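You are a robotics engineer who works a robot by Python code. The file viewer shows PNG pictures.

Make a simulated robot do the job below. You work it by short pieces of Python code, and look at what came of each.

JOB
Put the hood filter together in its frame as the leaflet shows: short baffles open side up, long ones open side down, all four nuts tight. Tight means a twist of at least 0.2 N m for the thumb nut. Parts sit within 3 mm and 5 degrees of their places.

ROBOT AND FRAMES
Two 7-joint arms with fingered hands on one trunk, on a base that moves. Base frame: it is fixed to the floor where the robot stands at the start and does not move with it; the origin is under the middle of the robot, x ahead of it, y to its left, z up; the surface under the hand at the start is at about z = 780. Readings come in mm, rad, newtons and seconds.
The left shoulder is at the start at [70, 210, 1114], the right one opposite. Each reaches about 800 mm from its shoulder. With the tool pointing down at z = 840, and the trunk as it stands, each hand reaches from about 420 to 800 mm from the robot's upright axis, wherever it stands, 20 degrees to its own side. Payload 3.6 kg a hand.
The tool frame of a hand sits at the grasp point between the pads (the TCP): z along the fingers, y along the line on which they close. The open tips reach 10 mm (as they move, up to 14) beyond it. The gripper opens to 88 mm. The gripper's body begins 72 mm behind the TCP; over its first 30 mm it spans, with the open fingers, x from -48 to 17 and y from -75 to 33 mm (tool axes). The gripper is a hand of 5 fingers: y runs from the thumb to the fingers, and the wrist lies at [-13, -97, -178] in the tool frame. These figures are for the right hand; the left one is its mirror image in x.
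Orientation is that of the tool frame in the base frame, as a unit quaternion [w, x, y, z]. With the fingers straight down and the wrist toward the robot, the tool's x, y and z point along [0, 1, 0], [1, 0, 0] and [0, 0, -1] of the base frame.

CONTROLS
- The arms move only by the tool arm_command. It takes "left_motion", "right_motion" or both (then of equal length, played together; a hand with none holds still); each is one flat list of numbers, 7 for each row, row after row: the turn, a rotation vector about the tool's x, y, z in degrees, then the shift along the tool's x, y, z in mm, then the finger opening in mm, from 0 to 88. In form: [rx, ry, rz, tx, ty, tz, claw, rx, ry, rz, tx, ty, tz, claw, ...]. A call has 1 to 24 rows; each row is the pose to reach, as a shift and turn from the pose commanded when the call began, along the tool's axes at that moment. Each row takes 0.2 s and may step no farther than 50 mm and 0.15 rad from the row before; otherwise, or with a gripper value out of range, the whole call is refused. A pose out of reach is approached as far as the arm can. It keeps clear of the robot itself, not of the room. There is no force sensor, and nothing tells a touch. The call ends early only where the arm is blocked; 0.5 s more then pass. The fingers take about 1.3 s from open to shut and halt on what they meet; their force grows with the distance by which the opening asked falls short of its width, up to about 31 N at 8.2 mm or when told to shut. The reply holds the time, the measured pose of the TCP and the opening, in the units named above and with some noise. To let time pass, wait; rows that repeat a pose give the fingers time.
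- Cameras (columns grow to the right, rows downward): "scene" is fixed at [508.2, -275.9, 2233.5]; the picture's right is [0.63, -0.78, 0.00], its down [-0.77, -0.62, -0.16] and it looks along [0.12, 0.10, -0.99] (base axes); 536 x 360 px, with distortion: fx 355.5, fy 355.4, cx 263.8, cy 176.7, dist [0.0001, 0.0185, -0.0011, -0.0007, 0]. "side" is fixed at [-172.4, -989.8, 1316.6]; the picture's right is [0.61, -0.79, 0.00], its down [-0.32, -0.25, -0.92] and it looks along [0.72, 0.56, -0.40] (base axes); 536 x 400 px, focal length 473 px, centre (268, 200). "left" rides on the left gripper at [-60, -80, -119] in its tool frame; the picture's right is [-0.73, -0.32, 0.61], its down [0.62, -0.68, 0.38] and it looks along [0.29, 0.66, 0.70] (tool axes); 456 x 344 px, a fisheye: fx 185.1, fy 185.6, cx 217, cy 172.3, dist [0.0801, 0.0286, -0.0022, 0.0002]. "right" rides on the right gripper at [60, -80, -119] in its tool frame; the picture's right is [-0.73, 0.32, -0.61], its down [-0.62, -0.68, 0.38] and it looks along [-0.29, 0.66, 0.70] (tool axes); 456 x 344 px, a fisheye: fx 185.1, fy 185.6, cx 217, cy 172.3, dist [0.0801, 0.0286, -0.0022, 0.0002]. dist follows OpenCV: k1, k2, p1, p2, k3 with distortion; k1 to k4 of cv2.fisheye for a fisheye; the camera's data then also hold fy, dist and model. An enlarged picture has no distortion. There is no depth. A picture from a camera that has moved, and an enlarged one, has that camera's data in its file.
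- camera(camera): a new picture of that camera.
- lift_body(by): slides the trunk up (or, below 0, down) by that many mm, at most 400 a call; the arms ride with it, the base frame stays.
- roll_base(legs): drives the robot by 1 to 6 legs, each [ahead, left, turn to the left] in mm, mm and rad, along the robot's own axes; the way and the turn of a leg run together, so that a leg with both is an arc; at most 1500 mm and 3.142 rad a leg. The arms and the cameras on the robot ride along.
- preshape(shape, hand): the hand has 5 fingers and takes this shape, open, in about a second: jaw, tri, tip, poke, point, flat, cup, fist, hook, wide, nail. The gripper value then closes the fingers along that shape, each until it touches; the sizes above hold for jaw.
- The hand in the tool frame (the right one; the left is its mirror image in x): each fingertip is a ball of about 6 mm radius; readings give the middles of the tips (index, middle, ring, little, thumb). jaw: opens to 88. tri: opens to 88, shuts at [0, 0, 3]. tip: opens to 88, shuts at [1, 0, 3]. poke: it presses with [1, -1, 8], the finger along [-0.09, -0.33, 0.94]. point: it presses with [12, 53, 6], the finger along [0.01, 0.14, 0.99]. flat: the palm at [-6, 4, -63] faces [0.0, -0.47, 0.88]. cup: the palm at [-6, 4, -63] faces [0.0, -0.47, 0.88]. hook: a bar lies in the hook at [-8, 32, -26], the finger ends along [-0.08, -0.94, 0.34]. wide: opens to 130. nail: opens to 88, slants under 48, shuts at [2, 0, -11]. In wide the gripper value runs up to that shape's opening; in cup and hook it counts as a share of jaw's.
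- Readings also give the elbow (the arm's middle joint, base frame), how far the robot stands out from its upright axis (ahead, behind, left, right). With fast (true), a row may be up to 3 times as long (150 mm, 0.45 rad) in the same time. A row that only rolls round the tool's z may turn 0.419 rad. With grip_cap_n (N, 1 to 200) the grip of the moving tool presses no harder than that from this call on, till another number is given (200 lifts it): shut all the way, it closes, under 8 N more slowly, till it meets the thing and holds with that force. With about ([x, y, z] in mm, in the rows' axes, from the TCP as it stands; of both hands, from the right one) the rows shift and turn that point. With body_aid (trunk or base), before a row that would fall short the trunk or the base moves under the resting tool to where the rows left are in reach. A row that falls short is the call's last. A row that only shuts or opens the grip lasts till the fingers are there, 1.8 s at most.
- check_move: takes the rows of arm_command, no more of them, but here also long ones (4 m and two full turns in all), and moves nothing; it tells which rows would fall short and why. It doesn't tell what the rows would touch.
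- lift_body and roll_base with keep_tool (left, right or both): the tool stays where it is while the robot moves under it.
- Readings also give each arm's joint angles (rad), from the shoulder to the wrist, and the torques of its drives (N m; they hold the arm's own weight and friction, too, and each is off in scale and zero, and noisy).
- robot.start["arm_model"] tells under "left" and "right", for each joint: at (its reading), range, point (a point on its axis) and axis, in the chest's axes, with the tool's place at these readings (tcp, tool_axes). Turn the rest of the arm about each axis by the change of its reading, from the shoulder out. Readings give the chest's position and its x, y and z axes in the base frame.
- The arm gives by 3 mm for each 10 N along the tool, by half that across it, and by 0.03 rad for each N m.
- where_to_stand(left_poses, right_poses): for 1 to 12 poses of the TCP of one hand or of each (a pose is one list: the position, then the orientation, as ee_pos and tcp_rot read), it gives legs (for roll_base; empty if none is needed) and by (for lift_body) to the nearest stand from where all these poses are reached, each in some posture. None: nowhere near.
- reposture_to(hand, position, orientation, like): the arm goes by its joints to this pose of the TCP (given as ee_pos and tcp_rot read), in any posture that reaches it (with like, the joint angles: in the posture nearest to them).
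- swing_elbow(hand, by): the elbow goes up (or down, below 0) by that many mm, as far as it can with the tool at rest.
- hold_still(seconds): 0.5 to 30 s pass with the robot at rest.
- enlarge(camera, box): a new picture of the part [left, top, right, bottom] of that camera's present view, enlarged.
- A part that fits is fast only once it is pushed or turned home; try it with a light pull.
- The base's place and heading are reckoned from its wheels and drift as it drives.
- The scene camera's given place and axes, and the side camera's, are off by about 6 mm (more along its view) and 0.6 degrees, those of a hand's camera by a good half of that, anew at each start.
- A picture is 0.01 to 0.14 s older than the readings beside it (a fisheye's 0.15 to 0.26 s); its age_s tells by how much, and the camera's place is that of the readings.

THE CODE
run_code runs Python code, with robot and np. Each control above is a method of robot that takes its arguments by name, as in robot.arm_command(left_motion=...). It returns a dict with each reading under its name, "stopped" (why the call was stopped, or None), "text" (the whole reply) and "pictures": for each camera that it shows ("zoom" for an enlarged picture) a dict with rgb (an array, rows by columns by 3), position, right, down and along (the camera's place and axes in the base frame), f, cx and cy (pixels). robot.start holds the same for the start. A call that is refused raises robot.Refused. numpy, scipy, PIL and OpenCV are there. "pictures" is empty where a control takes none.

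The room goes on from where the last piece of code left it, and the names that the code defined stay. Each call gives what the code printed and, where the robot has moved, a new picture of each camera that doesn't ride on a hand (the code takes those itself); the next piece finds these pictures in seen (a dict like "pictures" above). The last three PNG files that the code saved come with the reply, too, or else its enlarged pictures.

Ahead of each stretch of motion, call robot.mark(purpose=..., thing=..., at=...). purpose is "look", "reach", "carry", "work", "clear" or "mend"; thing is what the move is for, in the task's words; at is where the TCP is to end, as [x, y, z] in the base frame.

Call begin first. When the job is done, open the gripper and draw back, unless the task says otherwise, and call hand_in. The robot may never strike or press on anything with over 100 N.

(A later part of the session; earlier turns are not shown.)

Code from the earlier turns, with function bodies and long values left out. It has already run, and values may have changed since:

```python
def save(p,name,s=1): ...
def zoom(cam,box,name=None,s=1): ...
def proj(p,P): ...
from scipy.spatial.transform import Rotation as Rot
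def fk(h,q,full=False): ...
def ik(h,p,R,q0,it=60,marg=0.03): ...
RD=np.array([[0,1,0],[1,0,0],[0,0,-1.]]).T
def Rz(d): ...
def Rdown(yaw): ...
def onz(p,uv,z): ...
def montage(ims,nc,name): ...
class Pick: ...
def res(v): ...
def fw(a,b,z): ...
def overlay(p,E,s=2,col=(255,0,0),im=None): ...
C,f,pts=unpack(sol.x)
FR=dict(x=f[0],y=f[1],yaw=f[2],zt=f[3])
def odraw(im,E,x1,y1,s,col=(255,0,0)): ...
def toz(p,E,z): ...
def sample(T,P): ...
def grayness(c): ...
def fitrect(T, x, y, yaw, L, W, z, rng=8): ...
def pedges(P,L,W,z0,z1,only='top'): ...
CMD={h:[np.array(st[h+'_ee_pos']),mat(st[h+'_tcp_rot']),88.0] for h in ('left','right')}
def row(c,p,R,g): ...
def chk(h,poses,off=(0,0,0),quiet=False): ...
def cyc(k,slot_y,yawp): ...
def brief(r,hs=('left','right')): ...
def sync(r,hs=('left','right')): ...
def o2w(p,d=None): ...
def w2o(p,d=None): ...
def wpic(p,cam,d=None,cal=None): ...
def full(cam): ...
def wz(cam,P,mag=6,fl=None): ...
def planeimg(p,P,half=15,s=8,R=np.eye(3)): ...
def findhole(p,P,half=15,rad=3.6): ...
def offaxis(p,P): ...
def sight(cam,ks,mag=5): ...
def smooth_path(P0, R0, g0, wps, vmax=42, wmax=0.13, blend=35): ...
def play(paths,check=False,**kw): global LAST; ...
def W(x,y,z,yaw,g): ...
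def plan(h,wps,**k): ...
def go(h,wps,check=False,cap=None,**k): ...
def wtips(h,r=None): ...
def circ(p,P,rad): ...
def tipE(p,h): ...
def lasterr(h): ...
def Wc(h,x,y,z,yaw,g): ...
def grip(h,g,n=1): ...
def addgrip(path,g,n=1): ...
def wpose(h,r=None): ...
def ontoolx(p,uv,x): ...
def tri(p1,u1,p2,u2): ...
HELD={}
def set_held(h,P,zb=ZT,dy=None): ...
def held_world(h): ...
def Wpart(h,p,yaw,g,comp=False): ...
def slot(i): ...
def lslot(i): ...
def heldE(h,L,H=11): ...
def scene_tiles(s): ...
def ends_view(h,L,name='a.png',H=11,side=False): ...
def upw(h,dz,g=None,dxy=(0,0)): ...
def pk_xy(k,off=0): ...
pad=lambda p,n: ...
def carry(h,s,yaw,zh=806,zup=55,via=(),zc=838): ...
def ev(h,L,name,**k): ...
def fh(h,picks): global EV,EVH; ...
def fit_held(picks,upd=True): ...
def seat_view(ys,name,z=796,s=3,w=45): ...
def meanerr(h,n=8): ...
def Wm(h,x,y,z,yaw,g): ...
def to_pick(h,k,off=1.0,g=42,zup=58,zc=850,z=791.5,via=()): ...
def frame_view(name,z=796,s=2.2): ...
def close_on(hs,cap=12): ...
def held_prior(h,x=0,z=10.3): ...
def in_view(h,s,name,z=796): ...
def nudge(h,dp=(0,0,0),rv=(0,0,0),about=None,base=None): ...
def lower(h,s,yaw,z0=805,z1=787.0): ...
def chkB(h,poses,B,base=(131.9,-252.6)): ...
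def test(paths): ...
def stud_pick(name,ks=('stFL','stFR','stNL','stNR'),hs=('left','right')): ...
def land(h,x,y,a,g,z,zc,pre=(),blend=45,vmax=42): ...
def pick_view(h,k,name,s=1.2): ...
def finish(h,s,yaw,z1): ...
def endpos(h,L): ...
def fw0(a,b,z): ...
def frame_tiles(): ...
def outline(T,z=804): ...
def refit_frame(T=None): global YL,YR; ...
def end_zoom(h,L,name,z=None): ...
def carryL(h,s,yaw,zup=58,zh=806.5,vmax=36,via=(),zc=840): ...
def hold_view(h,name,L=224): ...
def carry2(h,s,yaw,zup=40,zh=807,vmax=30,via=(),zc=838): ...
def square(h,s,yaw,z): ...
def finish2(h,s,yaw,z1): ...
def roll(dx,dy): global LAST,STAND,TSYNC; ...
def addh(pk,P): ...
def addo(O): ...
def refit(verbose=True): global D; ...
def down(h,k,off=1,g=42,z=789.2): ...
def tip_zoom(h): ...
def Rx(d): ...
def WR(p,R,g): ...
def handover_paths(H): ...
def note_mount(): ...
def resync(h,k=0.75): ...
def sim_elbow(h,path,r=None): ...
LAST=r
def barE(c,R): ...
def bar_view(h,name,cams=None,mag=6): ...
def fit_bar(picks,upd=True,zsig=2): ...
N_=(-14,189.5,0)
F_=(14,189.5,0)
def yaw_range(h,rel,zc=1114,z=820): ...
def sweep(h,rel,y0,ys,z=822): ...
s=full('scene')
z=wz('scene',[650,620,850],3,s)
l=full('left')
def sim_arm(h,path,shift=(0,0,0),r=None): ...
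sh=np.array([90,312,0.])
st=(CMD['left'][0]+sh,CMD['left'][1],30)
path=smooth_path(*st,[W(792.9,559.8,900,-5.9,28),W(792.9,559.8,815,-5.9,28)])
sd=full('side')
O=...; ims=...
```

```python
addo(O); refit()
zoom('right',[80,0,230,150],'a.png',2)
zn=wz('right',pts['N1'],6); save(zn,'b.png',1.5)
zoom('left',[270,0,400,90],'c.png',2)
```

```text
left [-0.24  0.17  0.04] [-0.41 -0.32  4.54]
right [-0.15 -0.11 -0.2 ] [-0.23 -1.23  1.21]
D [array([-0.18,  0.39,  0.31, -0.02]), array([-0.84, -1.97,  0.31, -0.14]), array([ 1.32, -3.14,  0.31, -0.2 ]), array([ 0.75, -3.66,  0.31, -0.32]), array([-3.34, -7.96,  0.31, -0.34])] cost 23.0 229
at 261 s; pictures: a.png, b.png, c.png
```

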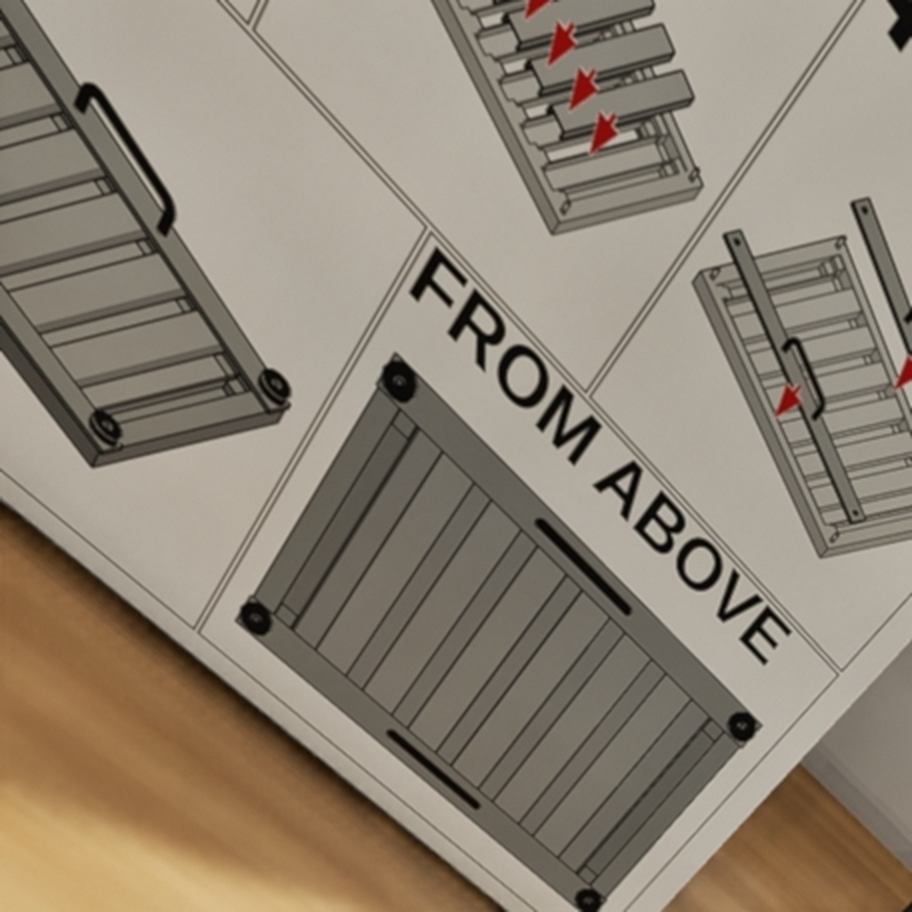

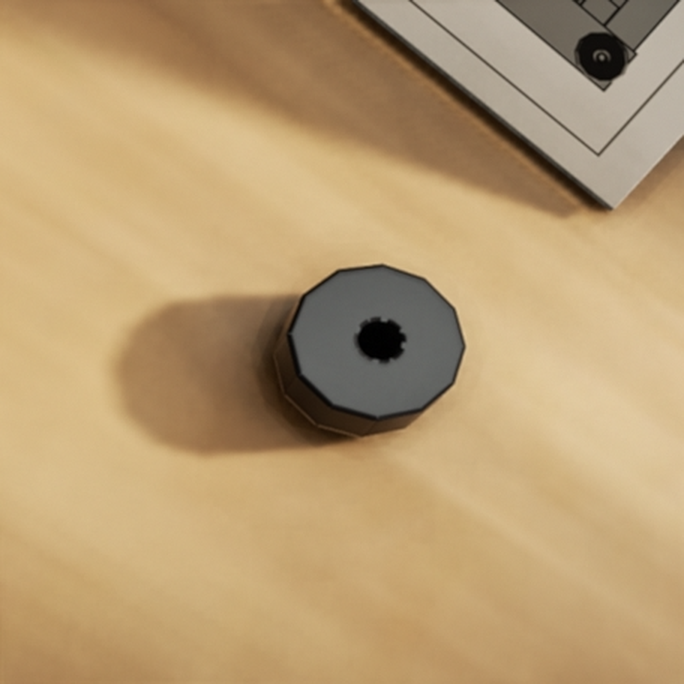

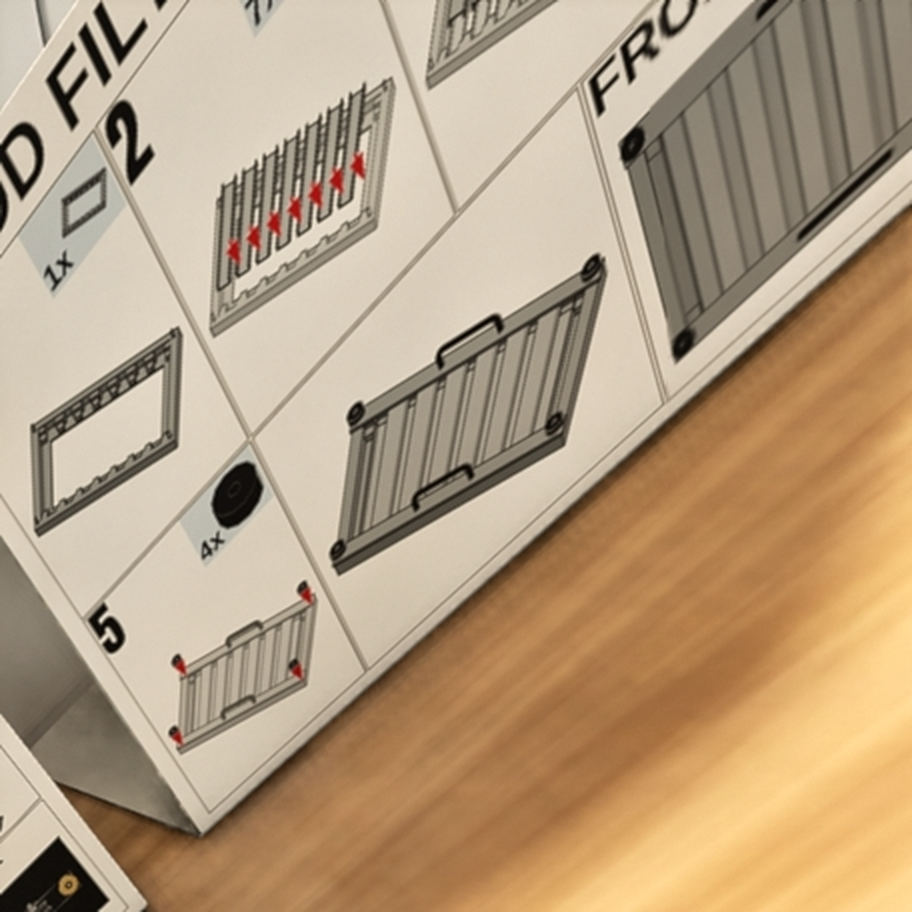

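```python
def Ry(a): return Rot.from_euler('y',a,degrees=True).as_matrix()
def relpose(rel,z,R):
    b=LAST['robot x, y, heading']; Q=Rz(np.degrees(b[2])); return Q@np.array([rel[0],rel[1],0])+[b[0],b[1],z],Q@R
def chk(h,poses):
    rows=[]
    for p,R in poses: rows+=row(CMD[h],p,R,30)
    t=robot.check_move(**{h+'_motion':[float(v) for v in rows]})['text'].split('\n')[0]
    return t[:230]
for x in (380,394,410,425,440):
  for y in (0,40):
    for pit in (0,-11):
        R=Rz(5)@Ry(pit)@RD
        print(x,y,pit,chk('left',[relpose((520,250),930,Rdown(0)),relpose((x,y),870,R),relpose((x,y),817,R)]))
print((Ry(-11)@RD)[:,2])
```

```text
380 0 0 every row is in reach
380 0 -11 every row is in reach
380 40 0 every row is in reach
380 40 -11 every row is in reach
394 0 0 every row is in reach
394 0 -11 every row is in reach
394 40 0 every row is in reach
394 40 -11 every row is in reach
410 0 0 every row is in reach
410 0 -11 every row is in reach
410 40 0 every row is in reach
410 40 -11 every row is in reach
425 0 0 every row is in reach
425 0 -11 every row is in reach
425 40 0 every row is in reach
425 40 -11 every row is in reach
440 0 0 every row is in reach
440 0 -11 every row is in reach
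440 40 0 every row is in reach
440 40 -11 every row is in reach
[ 0.19  0.   -0.98]
at 261 s; pictures: scene, side
```

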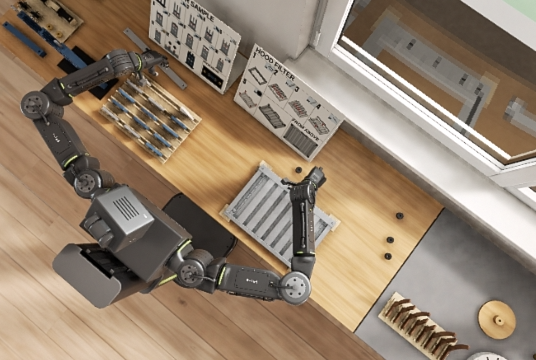

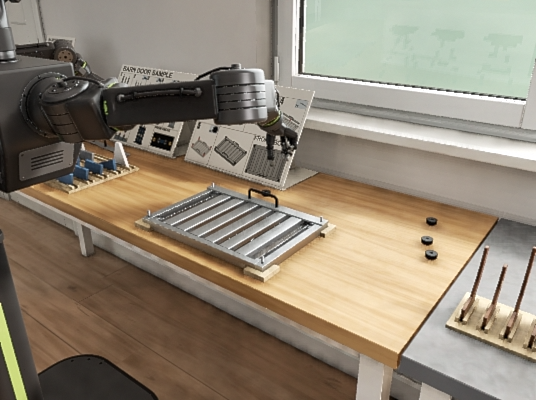

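```python
robot.mark(purpose='reach',thing='second bar',at=[794,560,802])
p=land('left',793.9,559.7,-5.9,28,802,875,pre=[W(775,520,930,-5.9,28)],blend=45,vmax=38)
print(len(p),[np.round(o2w(w[0])) for w in p])
r=play({'left':p}); brief(r,['left']); print(wtips('left'))
c=np.array([792.9,559.8,786]); E=barE(c,Rz(-5.9))
ph=wz('left',wpose('left')[0],3); a=overlay(ph,E+tipE(ph,'left'),2); save(a,'a.png')
zs=wz('scene',c,4); save(zs,'b.png',2)
```

```text
11 [array([740., 418., 956.]), array([750., 448., 949.]), array([761., 480., 940.]), array([772., 512., 931.]), array([782., 536., 909.]), array([791., 555., 881.]), array([794., 561., 848.]), array([794., 561., 823.]), array([794., 561., 811.]), array([794., 561., 805.]), array([794., 561., 802.])]
left t=263.6 rows=11 world [794.94 558.55 801.31] err [ 1.04 -2.75 -0.24] rot [-0.05 -0.28  0.07] w 27.4
t 263.6 stopped None base [217.0, 14.9, 0.018] chest [219.8, 18.5, 1111.6]
  left [793.2, 567.7, 801.0] ypr [-5.43 -0.16  0.01] w 27.4 q [1.271, 1.131, -1.58, 0.932, 1.951, -0.665, -0.508] elb [426.3, 498.0, 1063.4]
[[813.63 549.42 798.66]
 [815.83 563.27 799.47]
 [791.04 579.94 848.59]
 [790.75 589.12 853.19]
 [773.9  560.07 797.85]]
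at 264 s; pictures: scene, side, a.png, b.png
```

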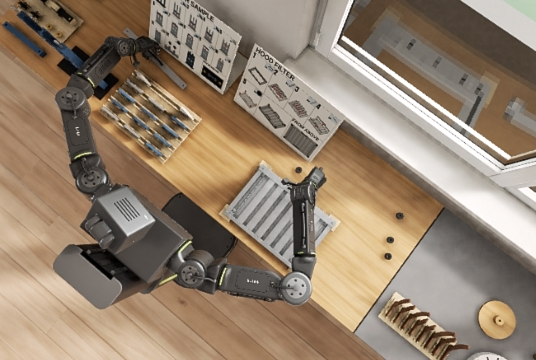

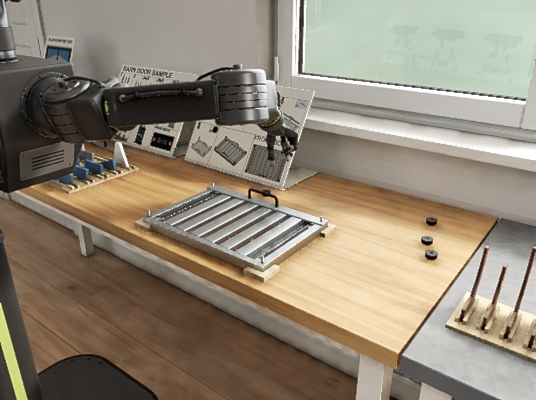

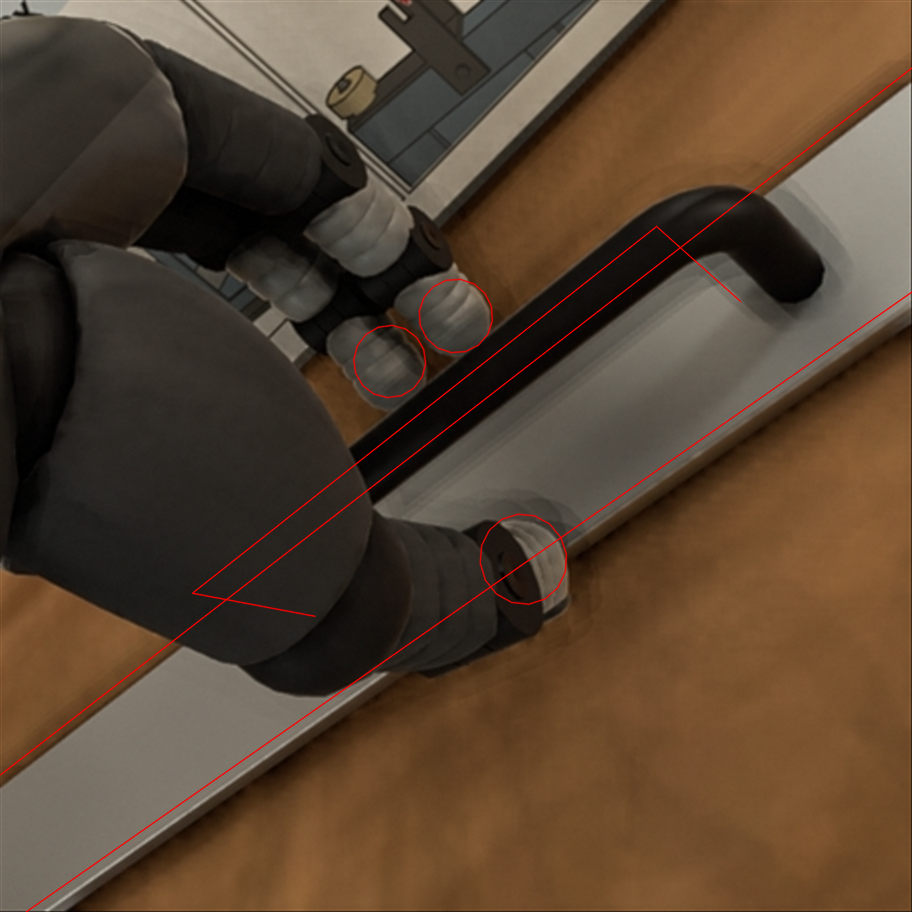

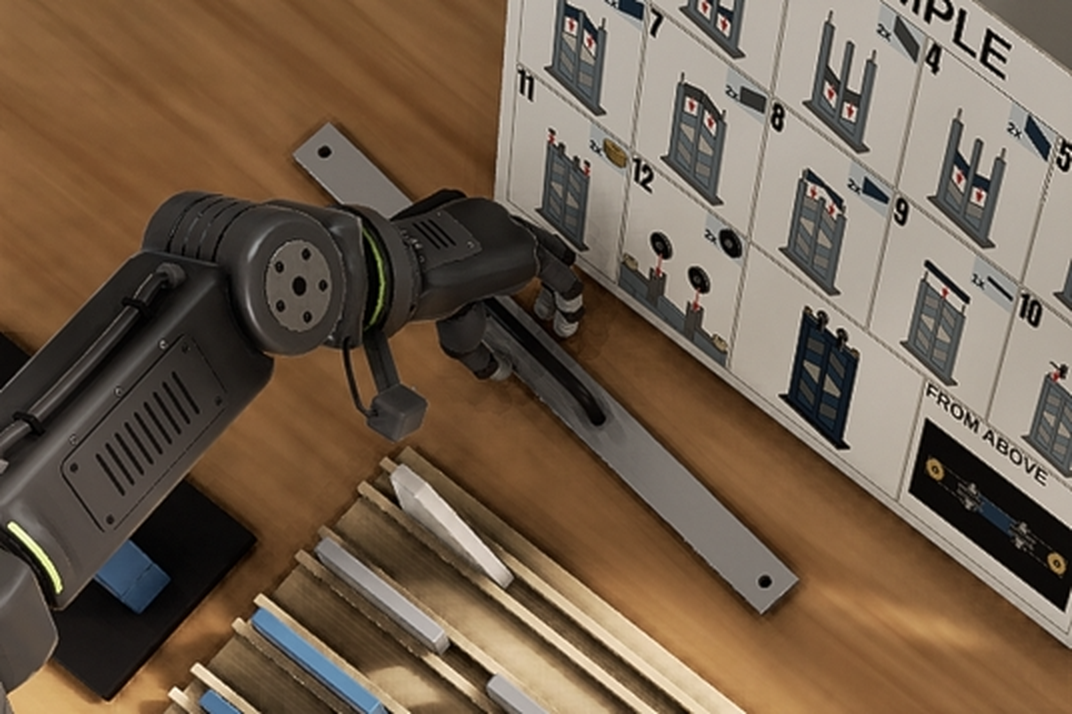

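```python
r=play({'left':grip('left',0)},grip_cap_n=31); brief(r,['left']); print(r['left_fingertips'])
ph=wz('left',wpose('left')[0],3); a=overlay(ph,E+tipE(ph,'left'),2); save(a,'a.png')
zs=wz('scene',c,4); save(overlay(zs,E,2),'b.png')
```

```text
left t=265.4 rows=1 world [794.54 557.45 800.41] err [ 0.64 -3.85 -1.14] rot [-0.22 -0.27  0.07] w 0.0
t 265.4 stopped None base [217.0, 14.9, 0.018] chest [219.9, 18.7, 1111.6]
  left [792.8, 566.6, 800.1] ypr [-5.43 -0.17 -0.15] w 0.0 q [1.269, 1.131, -1.58, 0.932, 1.951, -0.665, -0.508] elb [429.4, 496.5, 1063.8]
[[-7.5, 1.1, 1.3], [7.6, -4.9, -2.1], [20.8, -6.2, -50.4], [29.7, -7.2, -55.2], [-0.2, 6.1, -1.6]]
at 265 s; pictures: scene, side, a.png, b.png
```

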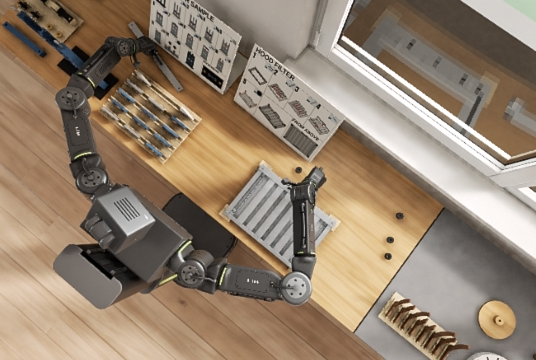

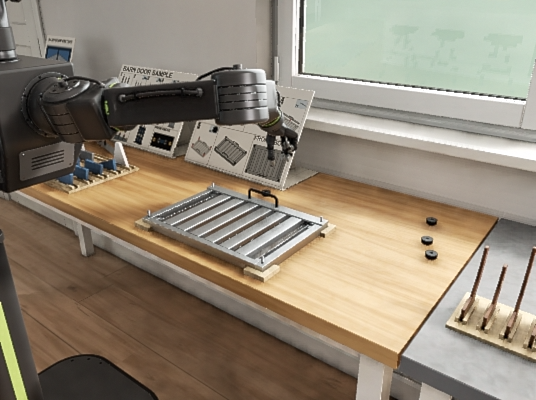

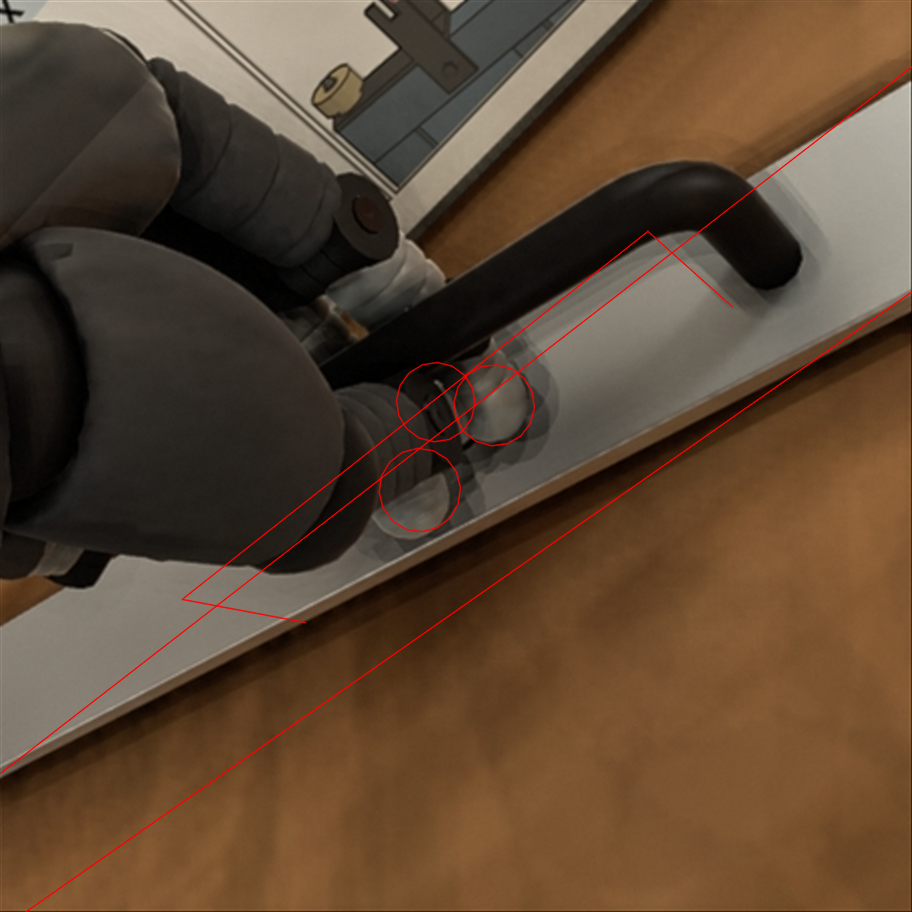

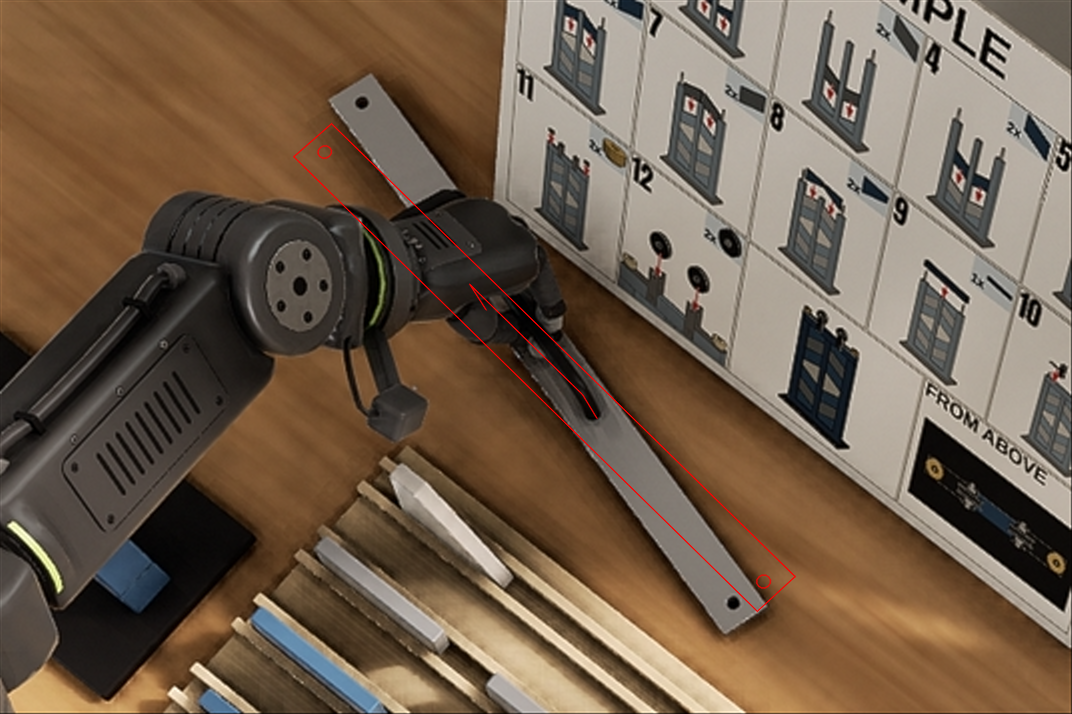

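```python
tp,tR=wpose('left'); c0=np.array([795,560,792.]); R0=Rz(-15)
HELD['left']=[tR.T@(c0-tp),tR.T@R0]
bar_view('left','a.png',cams=('scene','left'))
l=full('left'); save(l,'b.png',2)
```

```text
at 265 s; pictures: a.png, b.png
```

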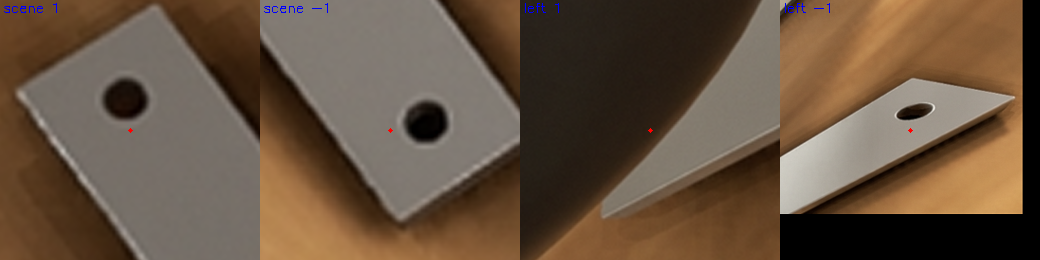

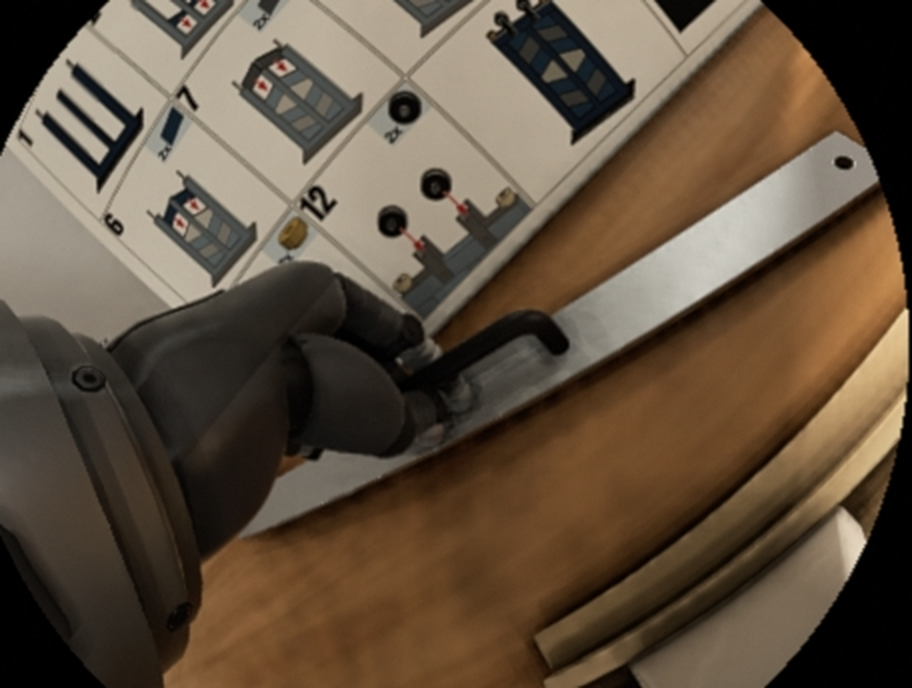

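```python
fit_bar([(125,98,'h'),(17,93,N_),(157,4,F_),(426,121,'h'),(400,221,N_),(603,212,N_),(914,112,'h'),(912,78,F_),(1015,97,N_)],zsig=6)
print(HELD['left'][0],Rot.from_matrix(wpose('left')[1]@HELD['left'][1]).as_euler('ZYX',degrees=True))
```

```text
left shift [ 3.29 -3.18  4.75] res [0.3 0.  0.2 0.3 0.3 0.2 0.1 0.2 0.5] cam [-3.74  1.15 -0.69]
  centre [798.29 556.82 796.75] yaw,roll,pitch [-14.32   0.62   1.71]
  hole in frame axes [ 252.28 1020.41  802.06]
  hole in frame axes [163.15 675.91 791.43]
[-0.24  3.79  3.68] [-14.32   0.62   1.71]
at 265 s; pictures: none, as the robot has not moved
```

```python
robot.mark(purpose='carry',thing='second bar',at=[479,-292,812])
p=plan('left',[upw('left',40),Wpart('left',[790,545,905],-8,0),Wpart('left',[770,440,935],-2,0),Wpart('left',[715,270,935],0,0)],blend=40,vmax=36)
print(len(p),[np.round(o2w(w[0])) for w in p])
r=play({'left':p}); brief(r,['left'])
bar_view('left','a.png',cams=('scene','left'))
```

```text
13 [array([794., 561., 817.]), array([793., 559., 849.]), array([789., 551., 883.]), array([785., 536., 910.]), array([778., 505., 920.]), array([772., 471., 930.]), array([765., 438., 937.]), array([755., 405., 939.]), array([744., 372., 939.]), array([733., 339., 939.]), array([723., 305., 939.]), array([715., 282., 939.]), array([711., 270., 939.])]
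left t=269.4 rows=13 world [710.02 268.14 939.61] err [-1.13 -1.65  0.98] rot [-0.18 -0.47  0.19] w 0.0
t 269.4 stopped None base [217.0, 14.9, 0.018] chest [219.7, 18.0, 1111.2]
  left [710.0, 276.8, 939.3] ypr [ 9.1  -0.96 -2.19] w 0.0 q [1.651, 1.185, -1.642, 2.185, 0.988, -1.269, 1.253] elb [423.8, 503.8, 1119.8]
at 269 s; pictures: scene, side, a.png
```

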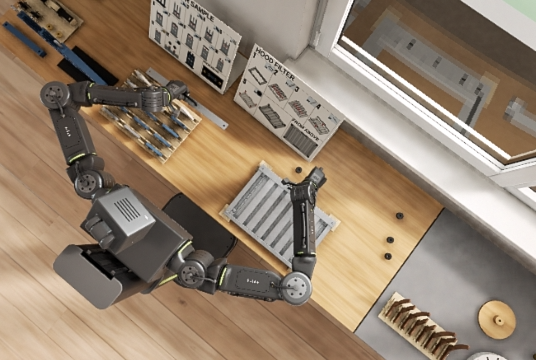

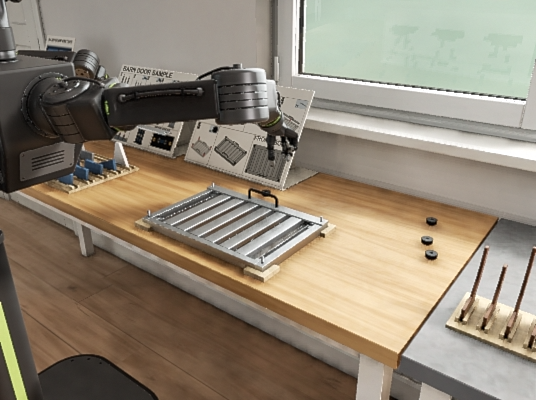

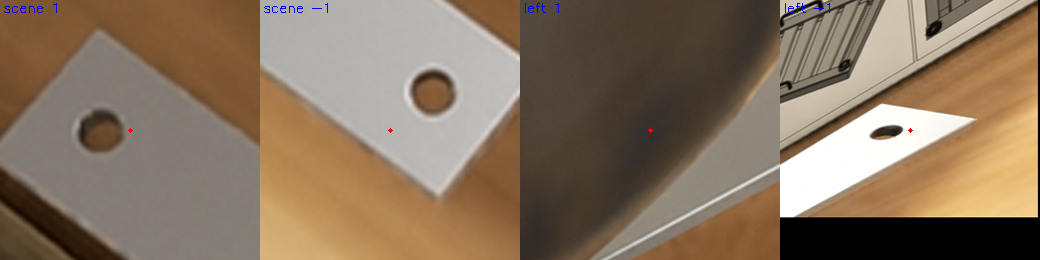

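```python
for x in (700,710,720,730):
    print(x,[ (yw,chk('left',[relpose((520,150),900,Rdown(0)),relpose((x,60),840,Rdown(yw)),relpose((x,60),793,Rdown(yw))])[:22]) for yw in (-20,0,20,40)])
for x in (650,660,670):
    print(x,[ (yw,chk('right',[relpose((x,-433),840,Rdown(yw)),relpose((x,-433),793,Rdown(yw))])[:22]) for yw in (-40,-20,0,20,40)])
print(o2w([217.0,14.9,0]))
```

```text
700 [(-20, 'every row is in reach'), (0, 'every row is in reach'), (20, 'every row is in reach'), (40, 'every row is in reach')]
710 [(-20, 'every row is in reach'), (0, 'every row is in reach'), (20, 'every row is in reach'), (40, 'left hand would fall s')]
720 [(-20, 'every row is in reach'), (0, 'every row is in reach'), (20, 'every row is in reach'), (40, 'left hand would fall s')]
730 [(-20, 'every row is in reach'), (0, 'every row is in reach'), (20, 'left hand would fall s'), (40, 'left hand would fall s')]
650 [(-40, 'every row is in reach'), (-20, 'every row is in reach'), (0, 'every row is in reach'), (20, 'every row is in reach'), (40, 'right hand would fall ')]
660 [(-40, 'every row is in reach'), (-20, 'every row is in reach'), (0, 'every row is in reach'), (20, 'every row is in reach'), (40, 'right hand would fall ')]
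670 [(-40, 'every row is in reach'), (-20, 'every row is in reach'), (0, 'every row is in reach'), (20, 'every row is in reach'), (40, 'right hand would fall ')]
[215.49   9.16   0.31]
at 269 s; pictures: scene, side
```

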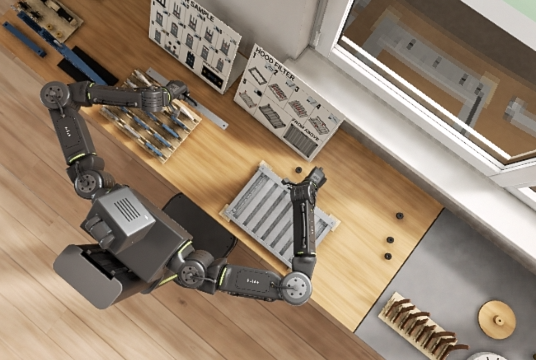

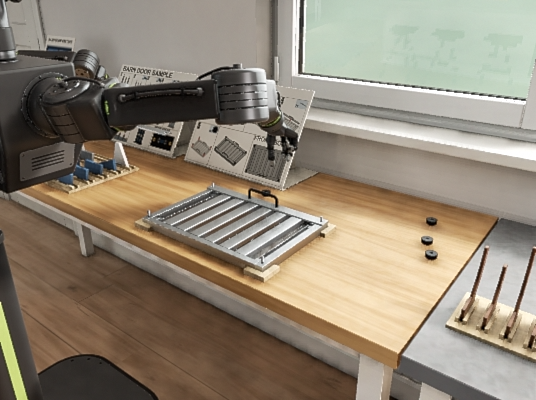

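```python
r=roll(-142,-305)
O=[];ims=[]
for cam,ks in(('left',['N1']),('right',['N2','N3','N4'])):
    o,im,fl=sight(cam,ks); O+=o; ims+=im
if ims: montage(ims,len(ims),'a.png')
pk=stud_pick('b.png')
```

```text
left err now [-0.45 -1.88  1.08] before [-1.13 -1.65  0.98]
right err now [-0.2  -3.93  0.81] before [ 0.42 -4.15 -0.19]
t 272.3 stopped None base [82.2, -290.9, 0.028] chest [89.1, -290.9, 1110.7]
  left [578.0, -27.5, 939.4] ypr [ 9.67 -0.87 -2.27] w 0.0 q [1.651, 1.185, -1.642, 2.183, 0.986, -1.269, 1.251] elb [286.0, 196.2, 1118.2]
  right [651.7, -594.2, 905.4] ypr [ 1.13 -0.    0.16] w 43.4 q [1.909, 1.154, -2.077, 1.852, 1.147, -0.874, 0.894] elb [312.1, -763.8, 1148.3]
left N1 [-1.51 -1.95  0.  ] 2.02
right N2 [3.3  0.14 0.  ] 1.66
right N3 [-0.91  4.47  0.  ] 0.71
right N4 [-5.08 -6.55  0.  ] 0.01
at 272 s; pictures: scene, side, a.png, b.png
```

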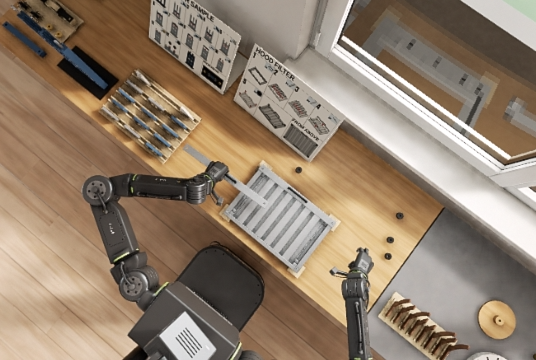

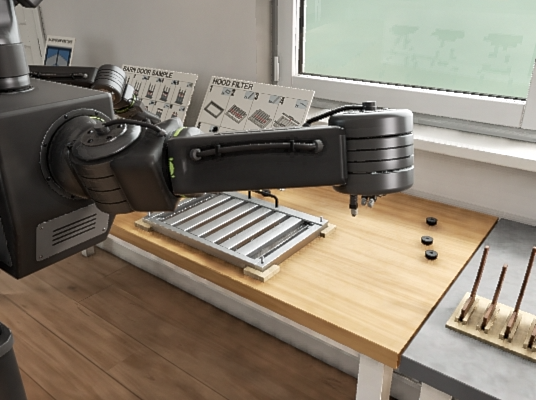

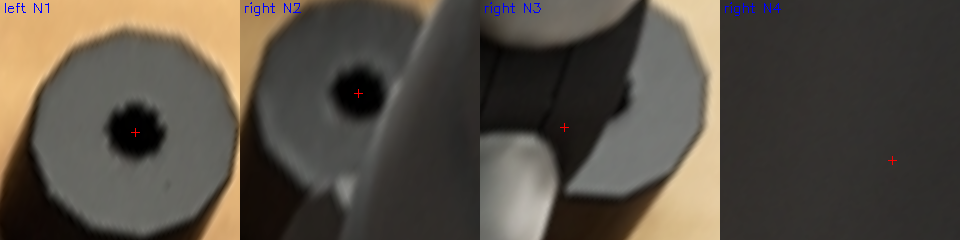

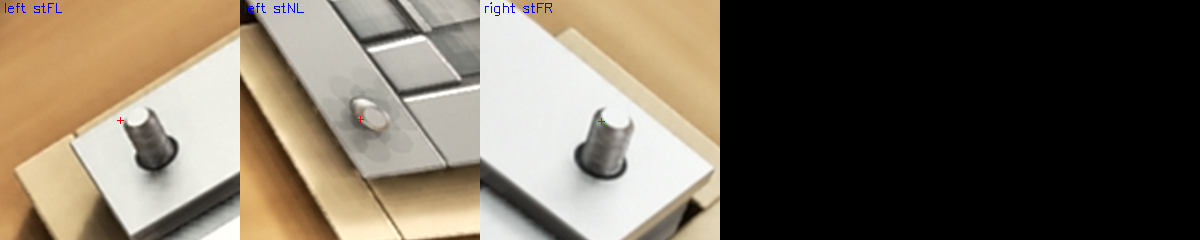

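```python
addo(O[:2]); addh(pk,[(138,117),(373,118),(614,117)]); refit()
bar_view('left','a.png',cams=('scene','left'))
s=full('scene'); items=[]
for k in ('stFL','stFR','stNL','stNR'):
    z=wz('scene',pts[k],6,s); items.append((k,z,proj(z,pts[k]),[proj(z,pts[k])]))
pk2=Pick(items,4,'b.png',half=25,sc=6)
```

```text
left [-0.27  0.16  0.02] [-0.55 -0.51  4.54]
right [-0.16 -0.1  -0.2 ] [-0.21 -1.21  1.38]
D [array([-0.28,  0.43,  0.44, -0.02]), array([-0.94, -1.95,  0.44, -0.14]), array([ 1.21, -3.  ,  0.44, -0.21]), array([ 0.46, -3.58,  0.44, -0.32]), array([-3.76, -7.74,  0.44, -0.38]), array([-4.43, -6.12,  0.44, -0.54])] cost 25.3 259
at 272 s; pictures: a.png, b.png
```

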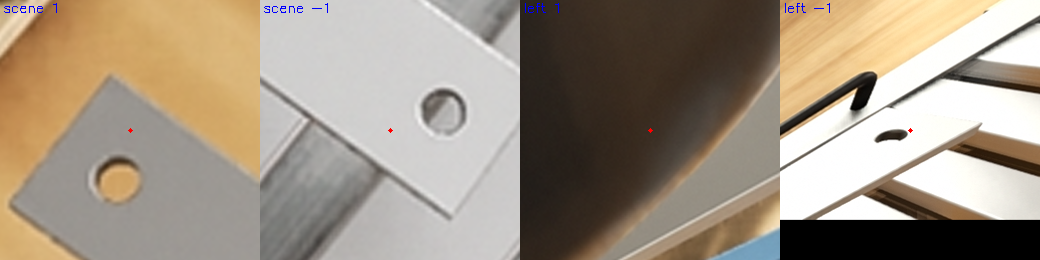

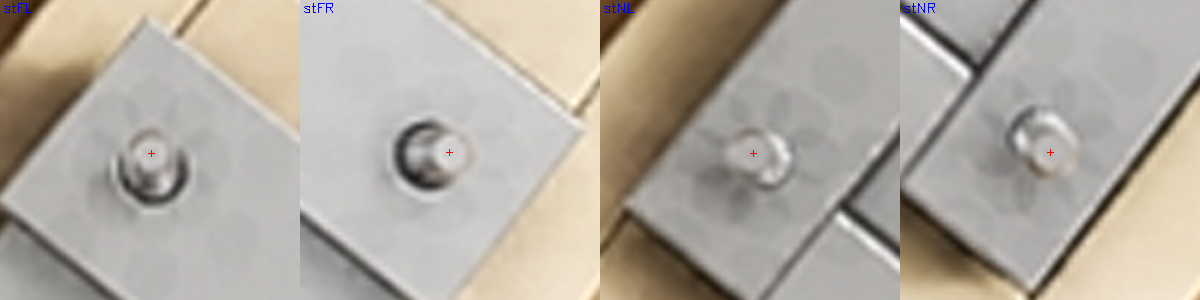

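```python
fit_bar([(116,179,'h'),(10,206,N_),(111,74,F_),(443,111,'h'),(451,218,N_),(891,135,'h'),(981,124,N_)],zsig=3)
s0=fw(-114,0,0)
p=plan('left',[Wpart('left',[520,-200,890],FR['yaw'],0),Wpart('left',[s0[0],s0[1],850],FR['yaw'],0,True),Wpart('left',[s0[0],s0[1],834],FR['yaw'],0,True)],blend=40,vmax=36)
print(len(p),[np.round(o2w(w[0])) for w in p]); print(test({'left':p}))
```

```text
left shift [ 0.34 -5.04 -1.84] res [0.1 0.3 0.4 0.1 0.1 0.1 0.1] cam [-0.39 -0.51  0.23]
  centre [580.26 -38.3  934.39] yaw,roll,pitch [ 3.24 -0.71  1.96]
  hole in frame axes [-21.64 431.31 940.49]
  hole in frame axes [ -2.44  76.04 928.3 ]
10 [array([571., -46., 935.]), array([560., -76., 927.]), array([ 548., -109.,  918.]), array([ 536., -141.,  910.]), array([ 524., -174.,  901.]), array([ 511., -206.,  890.]), array([ 498., -236.,  877.]), array([ 485., -266.,  863.]), array([ 478., -282.,  849.]), array([ 476., -285.,  838.])]
['every row is in reach']
at 272 s; pictures: scene, side
```

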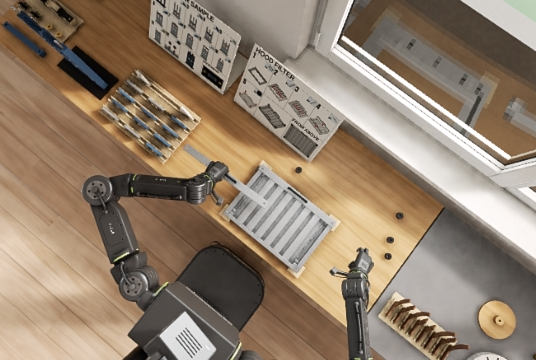

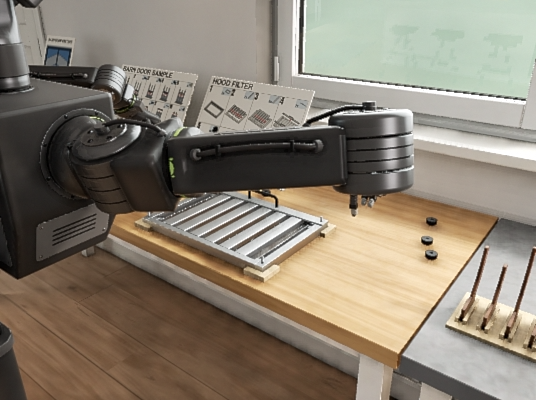

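```python
p=plan('left',[Wpart('left',[520,-200,895],FR['yaw'],0),Wpart('left',[s0[0],s0[1],855],FR['yaw'],0,True),Wpart('left',[s0[0],s0[1],838],FR['yaw'],0,True)],blend=40,vmax=32)
r=play({'left':p}); brief(r,['left']); print(r['left_fingertips'])
bar_view('left','a.png')
```

```text
left t=275.2 rows=12 world [ 476.66 -289.47  844.24] err [ 0.39 -4.06  1.9 ] rot [-0.01 -0.34  0.31] w 0.0
t 275.2 stopped None base [82.2, -290.9, 0.028] chest [89.0, -291.9, 1111.7]
  left [481.0, -284.4, 843.8] ypr [ 6.73  0.15 -3.97] w 0.0 q [1.925, 0.147, -2.208, 2.246, 0.888, -1.272, 2.416] elb [445.6, -50.2, 1202.1]
[[-5.9, 1.3, 0.6], [8.5, -7.4, -3.4], [20.4, -3.3, -54.4], [30.8, -4.7, -59.7], [-0.2, 6.1, -1.6]]
at 275 s; pictures: scene, side, a.png
```

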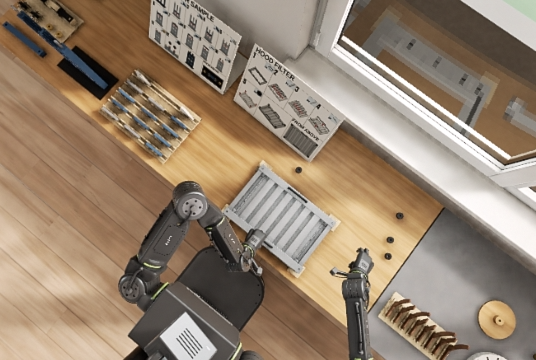

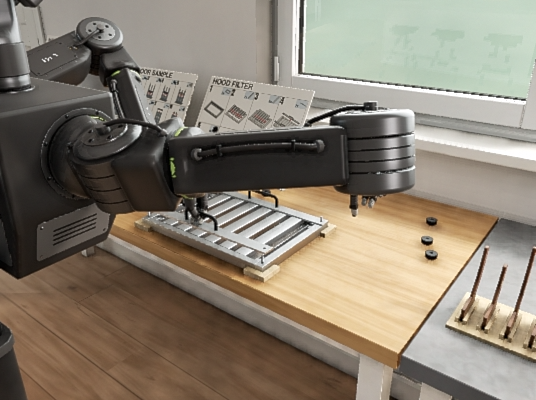

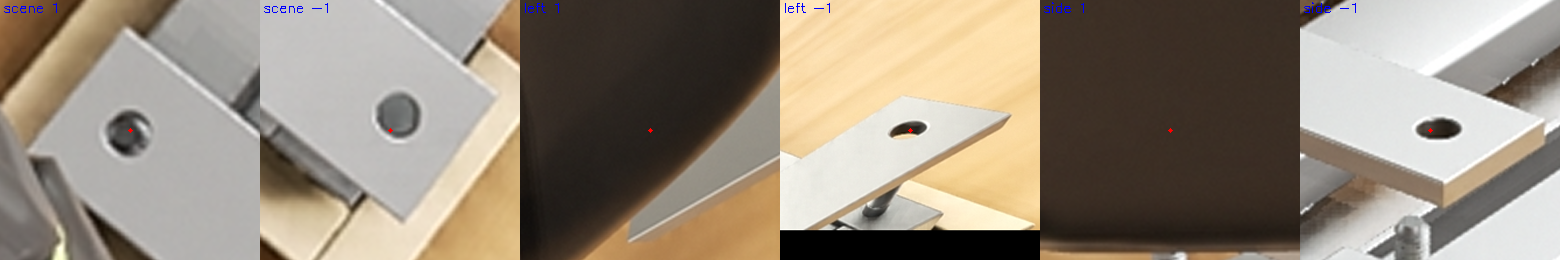

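```python
fit_bar([(128,133,'h'),(29,151,N_),(127,29,F_),(398,115,'h'),(404,221,N_),(497,94,F_),(629,235,N_),(908,129,'h'),(902,96,F_),(1011,115,N_),(1438,127,'h'),(1444,184,N_),(1545,116,F_)],zsig=3)
print(HELD['left'][0])
```

```text
left shift [ 1.09  0.27 -2.37] res [0.1 1.2 0.4 0.1 0.4 0.4 0.1 0.3 0.5 0.2 0.3 0.3 0.2] cam [-1.49 -0.08  0.42]
  centre [ 481.62 -294.39  836.53] yaw,roll,pitch [ 0.84  1.13 -0.25]
  hole in frame axes [-113.52  175.86  835.75]
  hole in frame axes [-109.33 -180.11  837.31]
[-4.88  4.42  8.05]
at 275 s; pictures: none, as the robot has not moved
```

```python
r=play({'left':square('left',s0,FR['yaw'],829)})
bar_view('left','a.png')
```

```text
left t=276.4 rows=4 world [ 473.98 -286.64  837.14] err [ 0.38 -3.38  2.41] rot [-0.3  -0.45  0.54] w 0.0
at 276 s; pictures: scene, side, a.png
```

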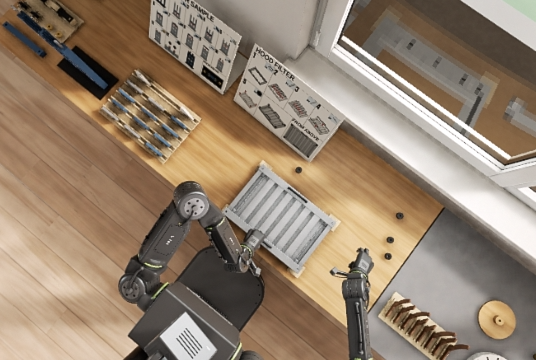

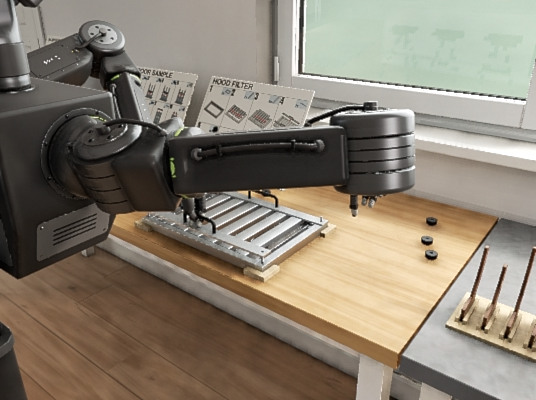

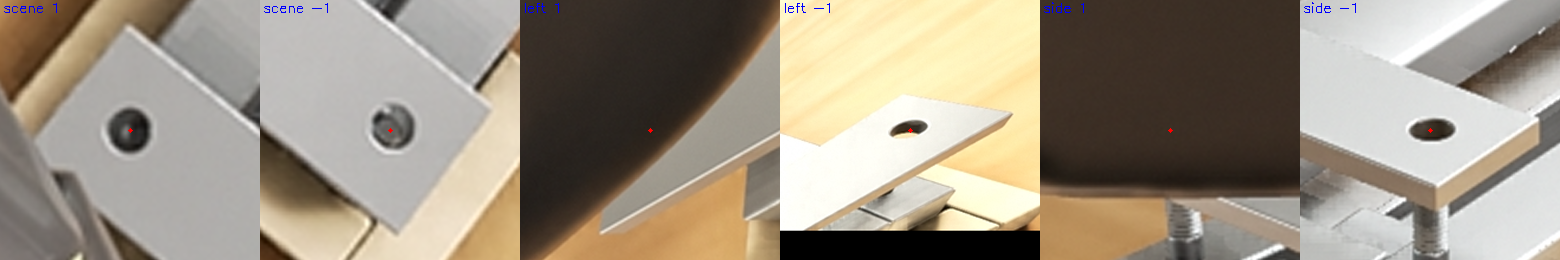

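```python
fit_bar([(129,130,'h'),(128,26,F_),(392.5,128,'h'),(398,234,N_),(492,105,F_),(601,228,N_),(909,128.5,'h'),(902,95,F_),(1013,114,N_),(1432,129,'h'),(1437,187,N_),(1538,118,F_)],zsig=3)
print(HELD['left'][0])
```

```text
left shift [ 0.14 -0.1   0.36] res [0.3 0.2 0.1 0.4 0.3 0.1 0.2 0.2 0.2 0.2 0.3 0.3] cam [-0.43  0.4  -0.53]
  centre [ 479.21 -291.7   829.9 ] yaw,roll,pitch [ 0.54  0.68 -0.09]
  hole in frame axes [-114.97  178.56  829.64]
  hole in frame axes [-112.67 -177.43  830.17]
[-5.01  4.56  7.7 ]
at 276 s; pictures: none, as the robot has not moved
```

```python
p=finish2('left',s0,FR['yaw'],817)
p=[p[0]]+p
r=play({'left':p})
bar_view('left','a.png')
```

```text
left t=278.2 rows=7 world [ 474.77 -287.85  823.34] err [ 1.41 -4.03  1.57] rot [-0.43 -0.37  0.19] w 0.0
at 278 s; pictures: scene, side, a.png
```

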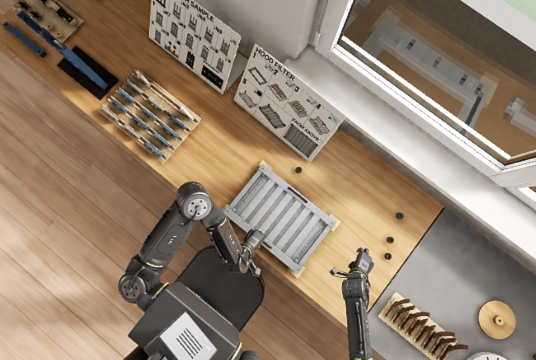

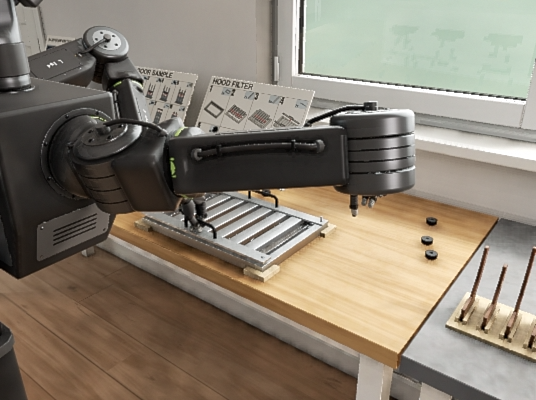

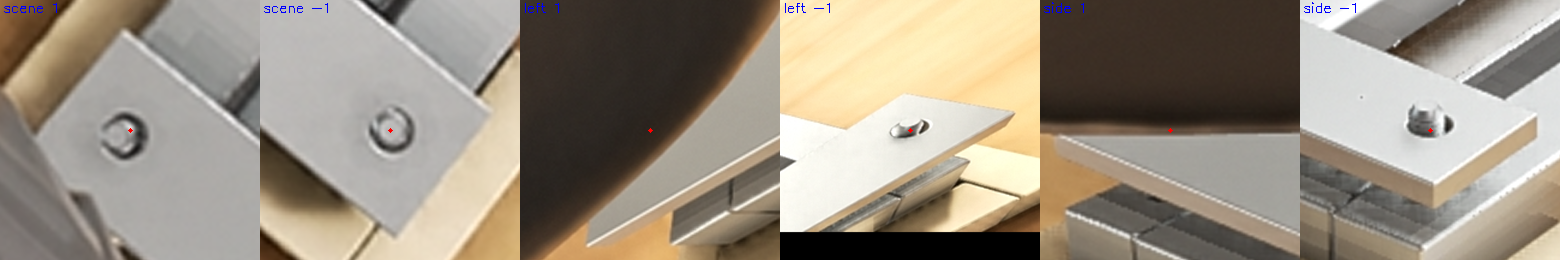

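```python
p=plan('left',[nudge('left',(0,0,-7.5))],vmax=4)
r=play({'left':p})
robot.mark(purpose='clear',thing='second bar',at=[475,-288,880])
r=play({'left':[upw('left',1,10),upw('left',2.5,22),upw('left',3,34),upw('left',3,34),upw('left',3,34)]})
print(r['left_fingertips'])
HB=HELD['left']; tp,tR=wpose('left'); HELD['left']=[tR.T@(fw(-114,0,808)-tp),tR.T@Rz(FR['yaw'])]
bar_view('left','a.png'); save(full('left'),'b.png',2)
```

```text
left t=279.4 rows=4 world [ 472.79 -286.13  815.24] err [-0.59 -2.33  0.97] rot [-0.43 -0.37  0.19] w 0.0
left t=281.3 rows=5 world [ 473.98 -287.24  817.64] err [ 0.61 -3.43  0.37] rot [-0.43 -0.37  0.19] w 35.5
[[-6.8, 22.3, 2.7], [7.2, 23.0, 2.4], [21.2, -5.6, -46.1], [30.1, -6.7, -52.0], [0.8, -23.7, 1.2]]
at 281 s; pictures: scene, side, a.png, b.png
```

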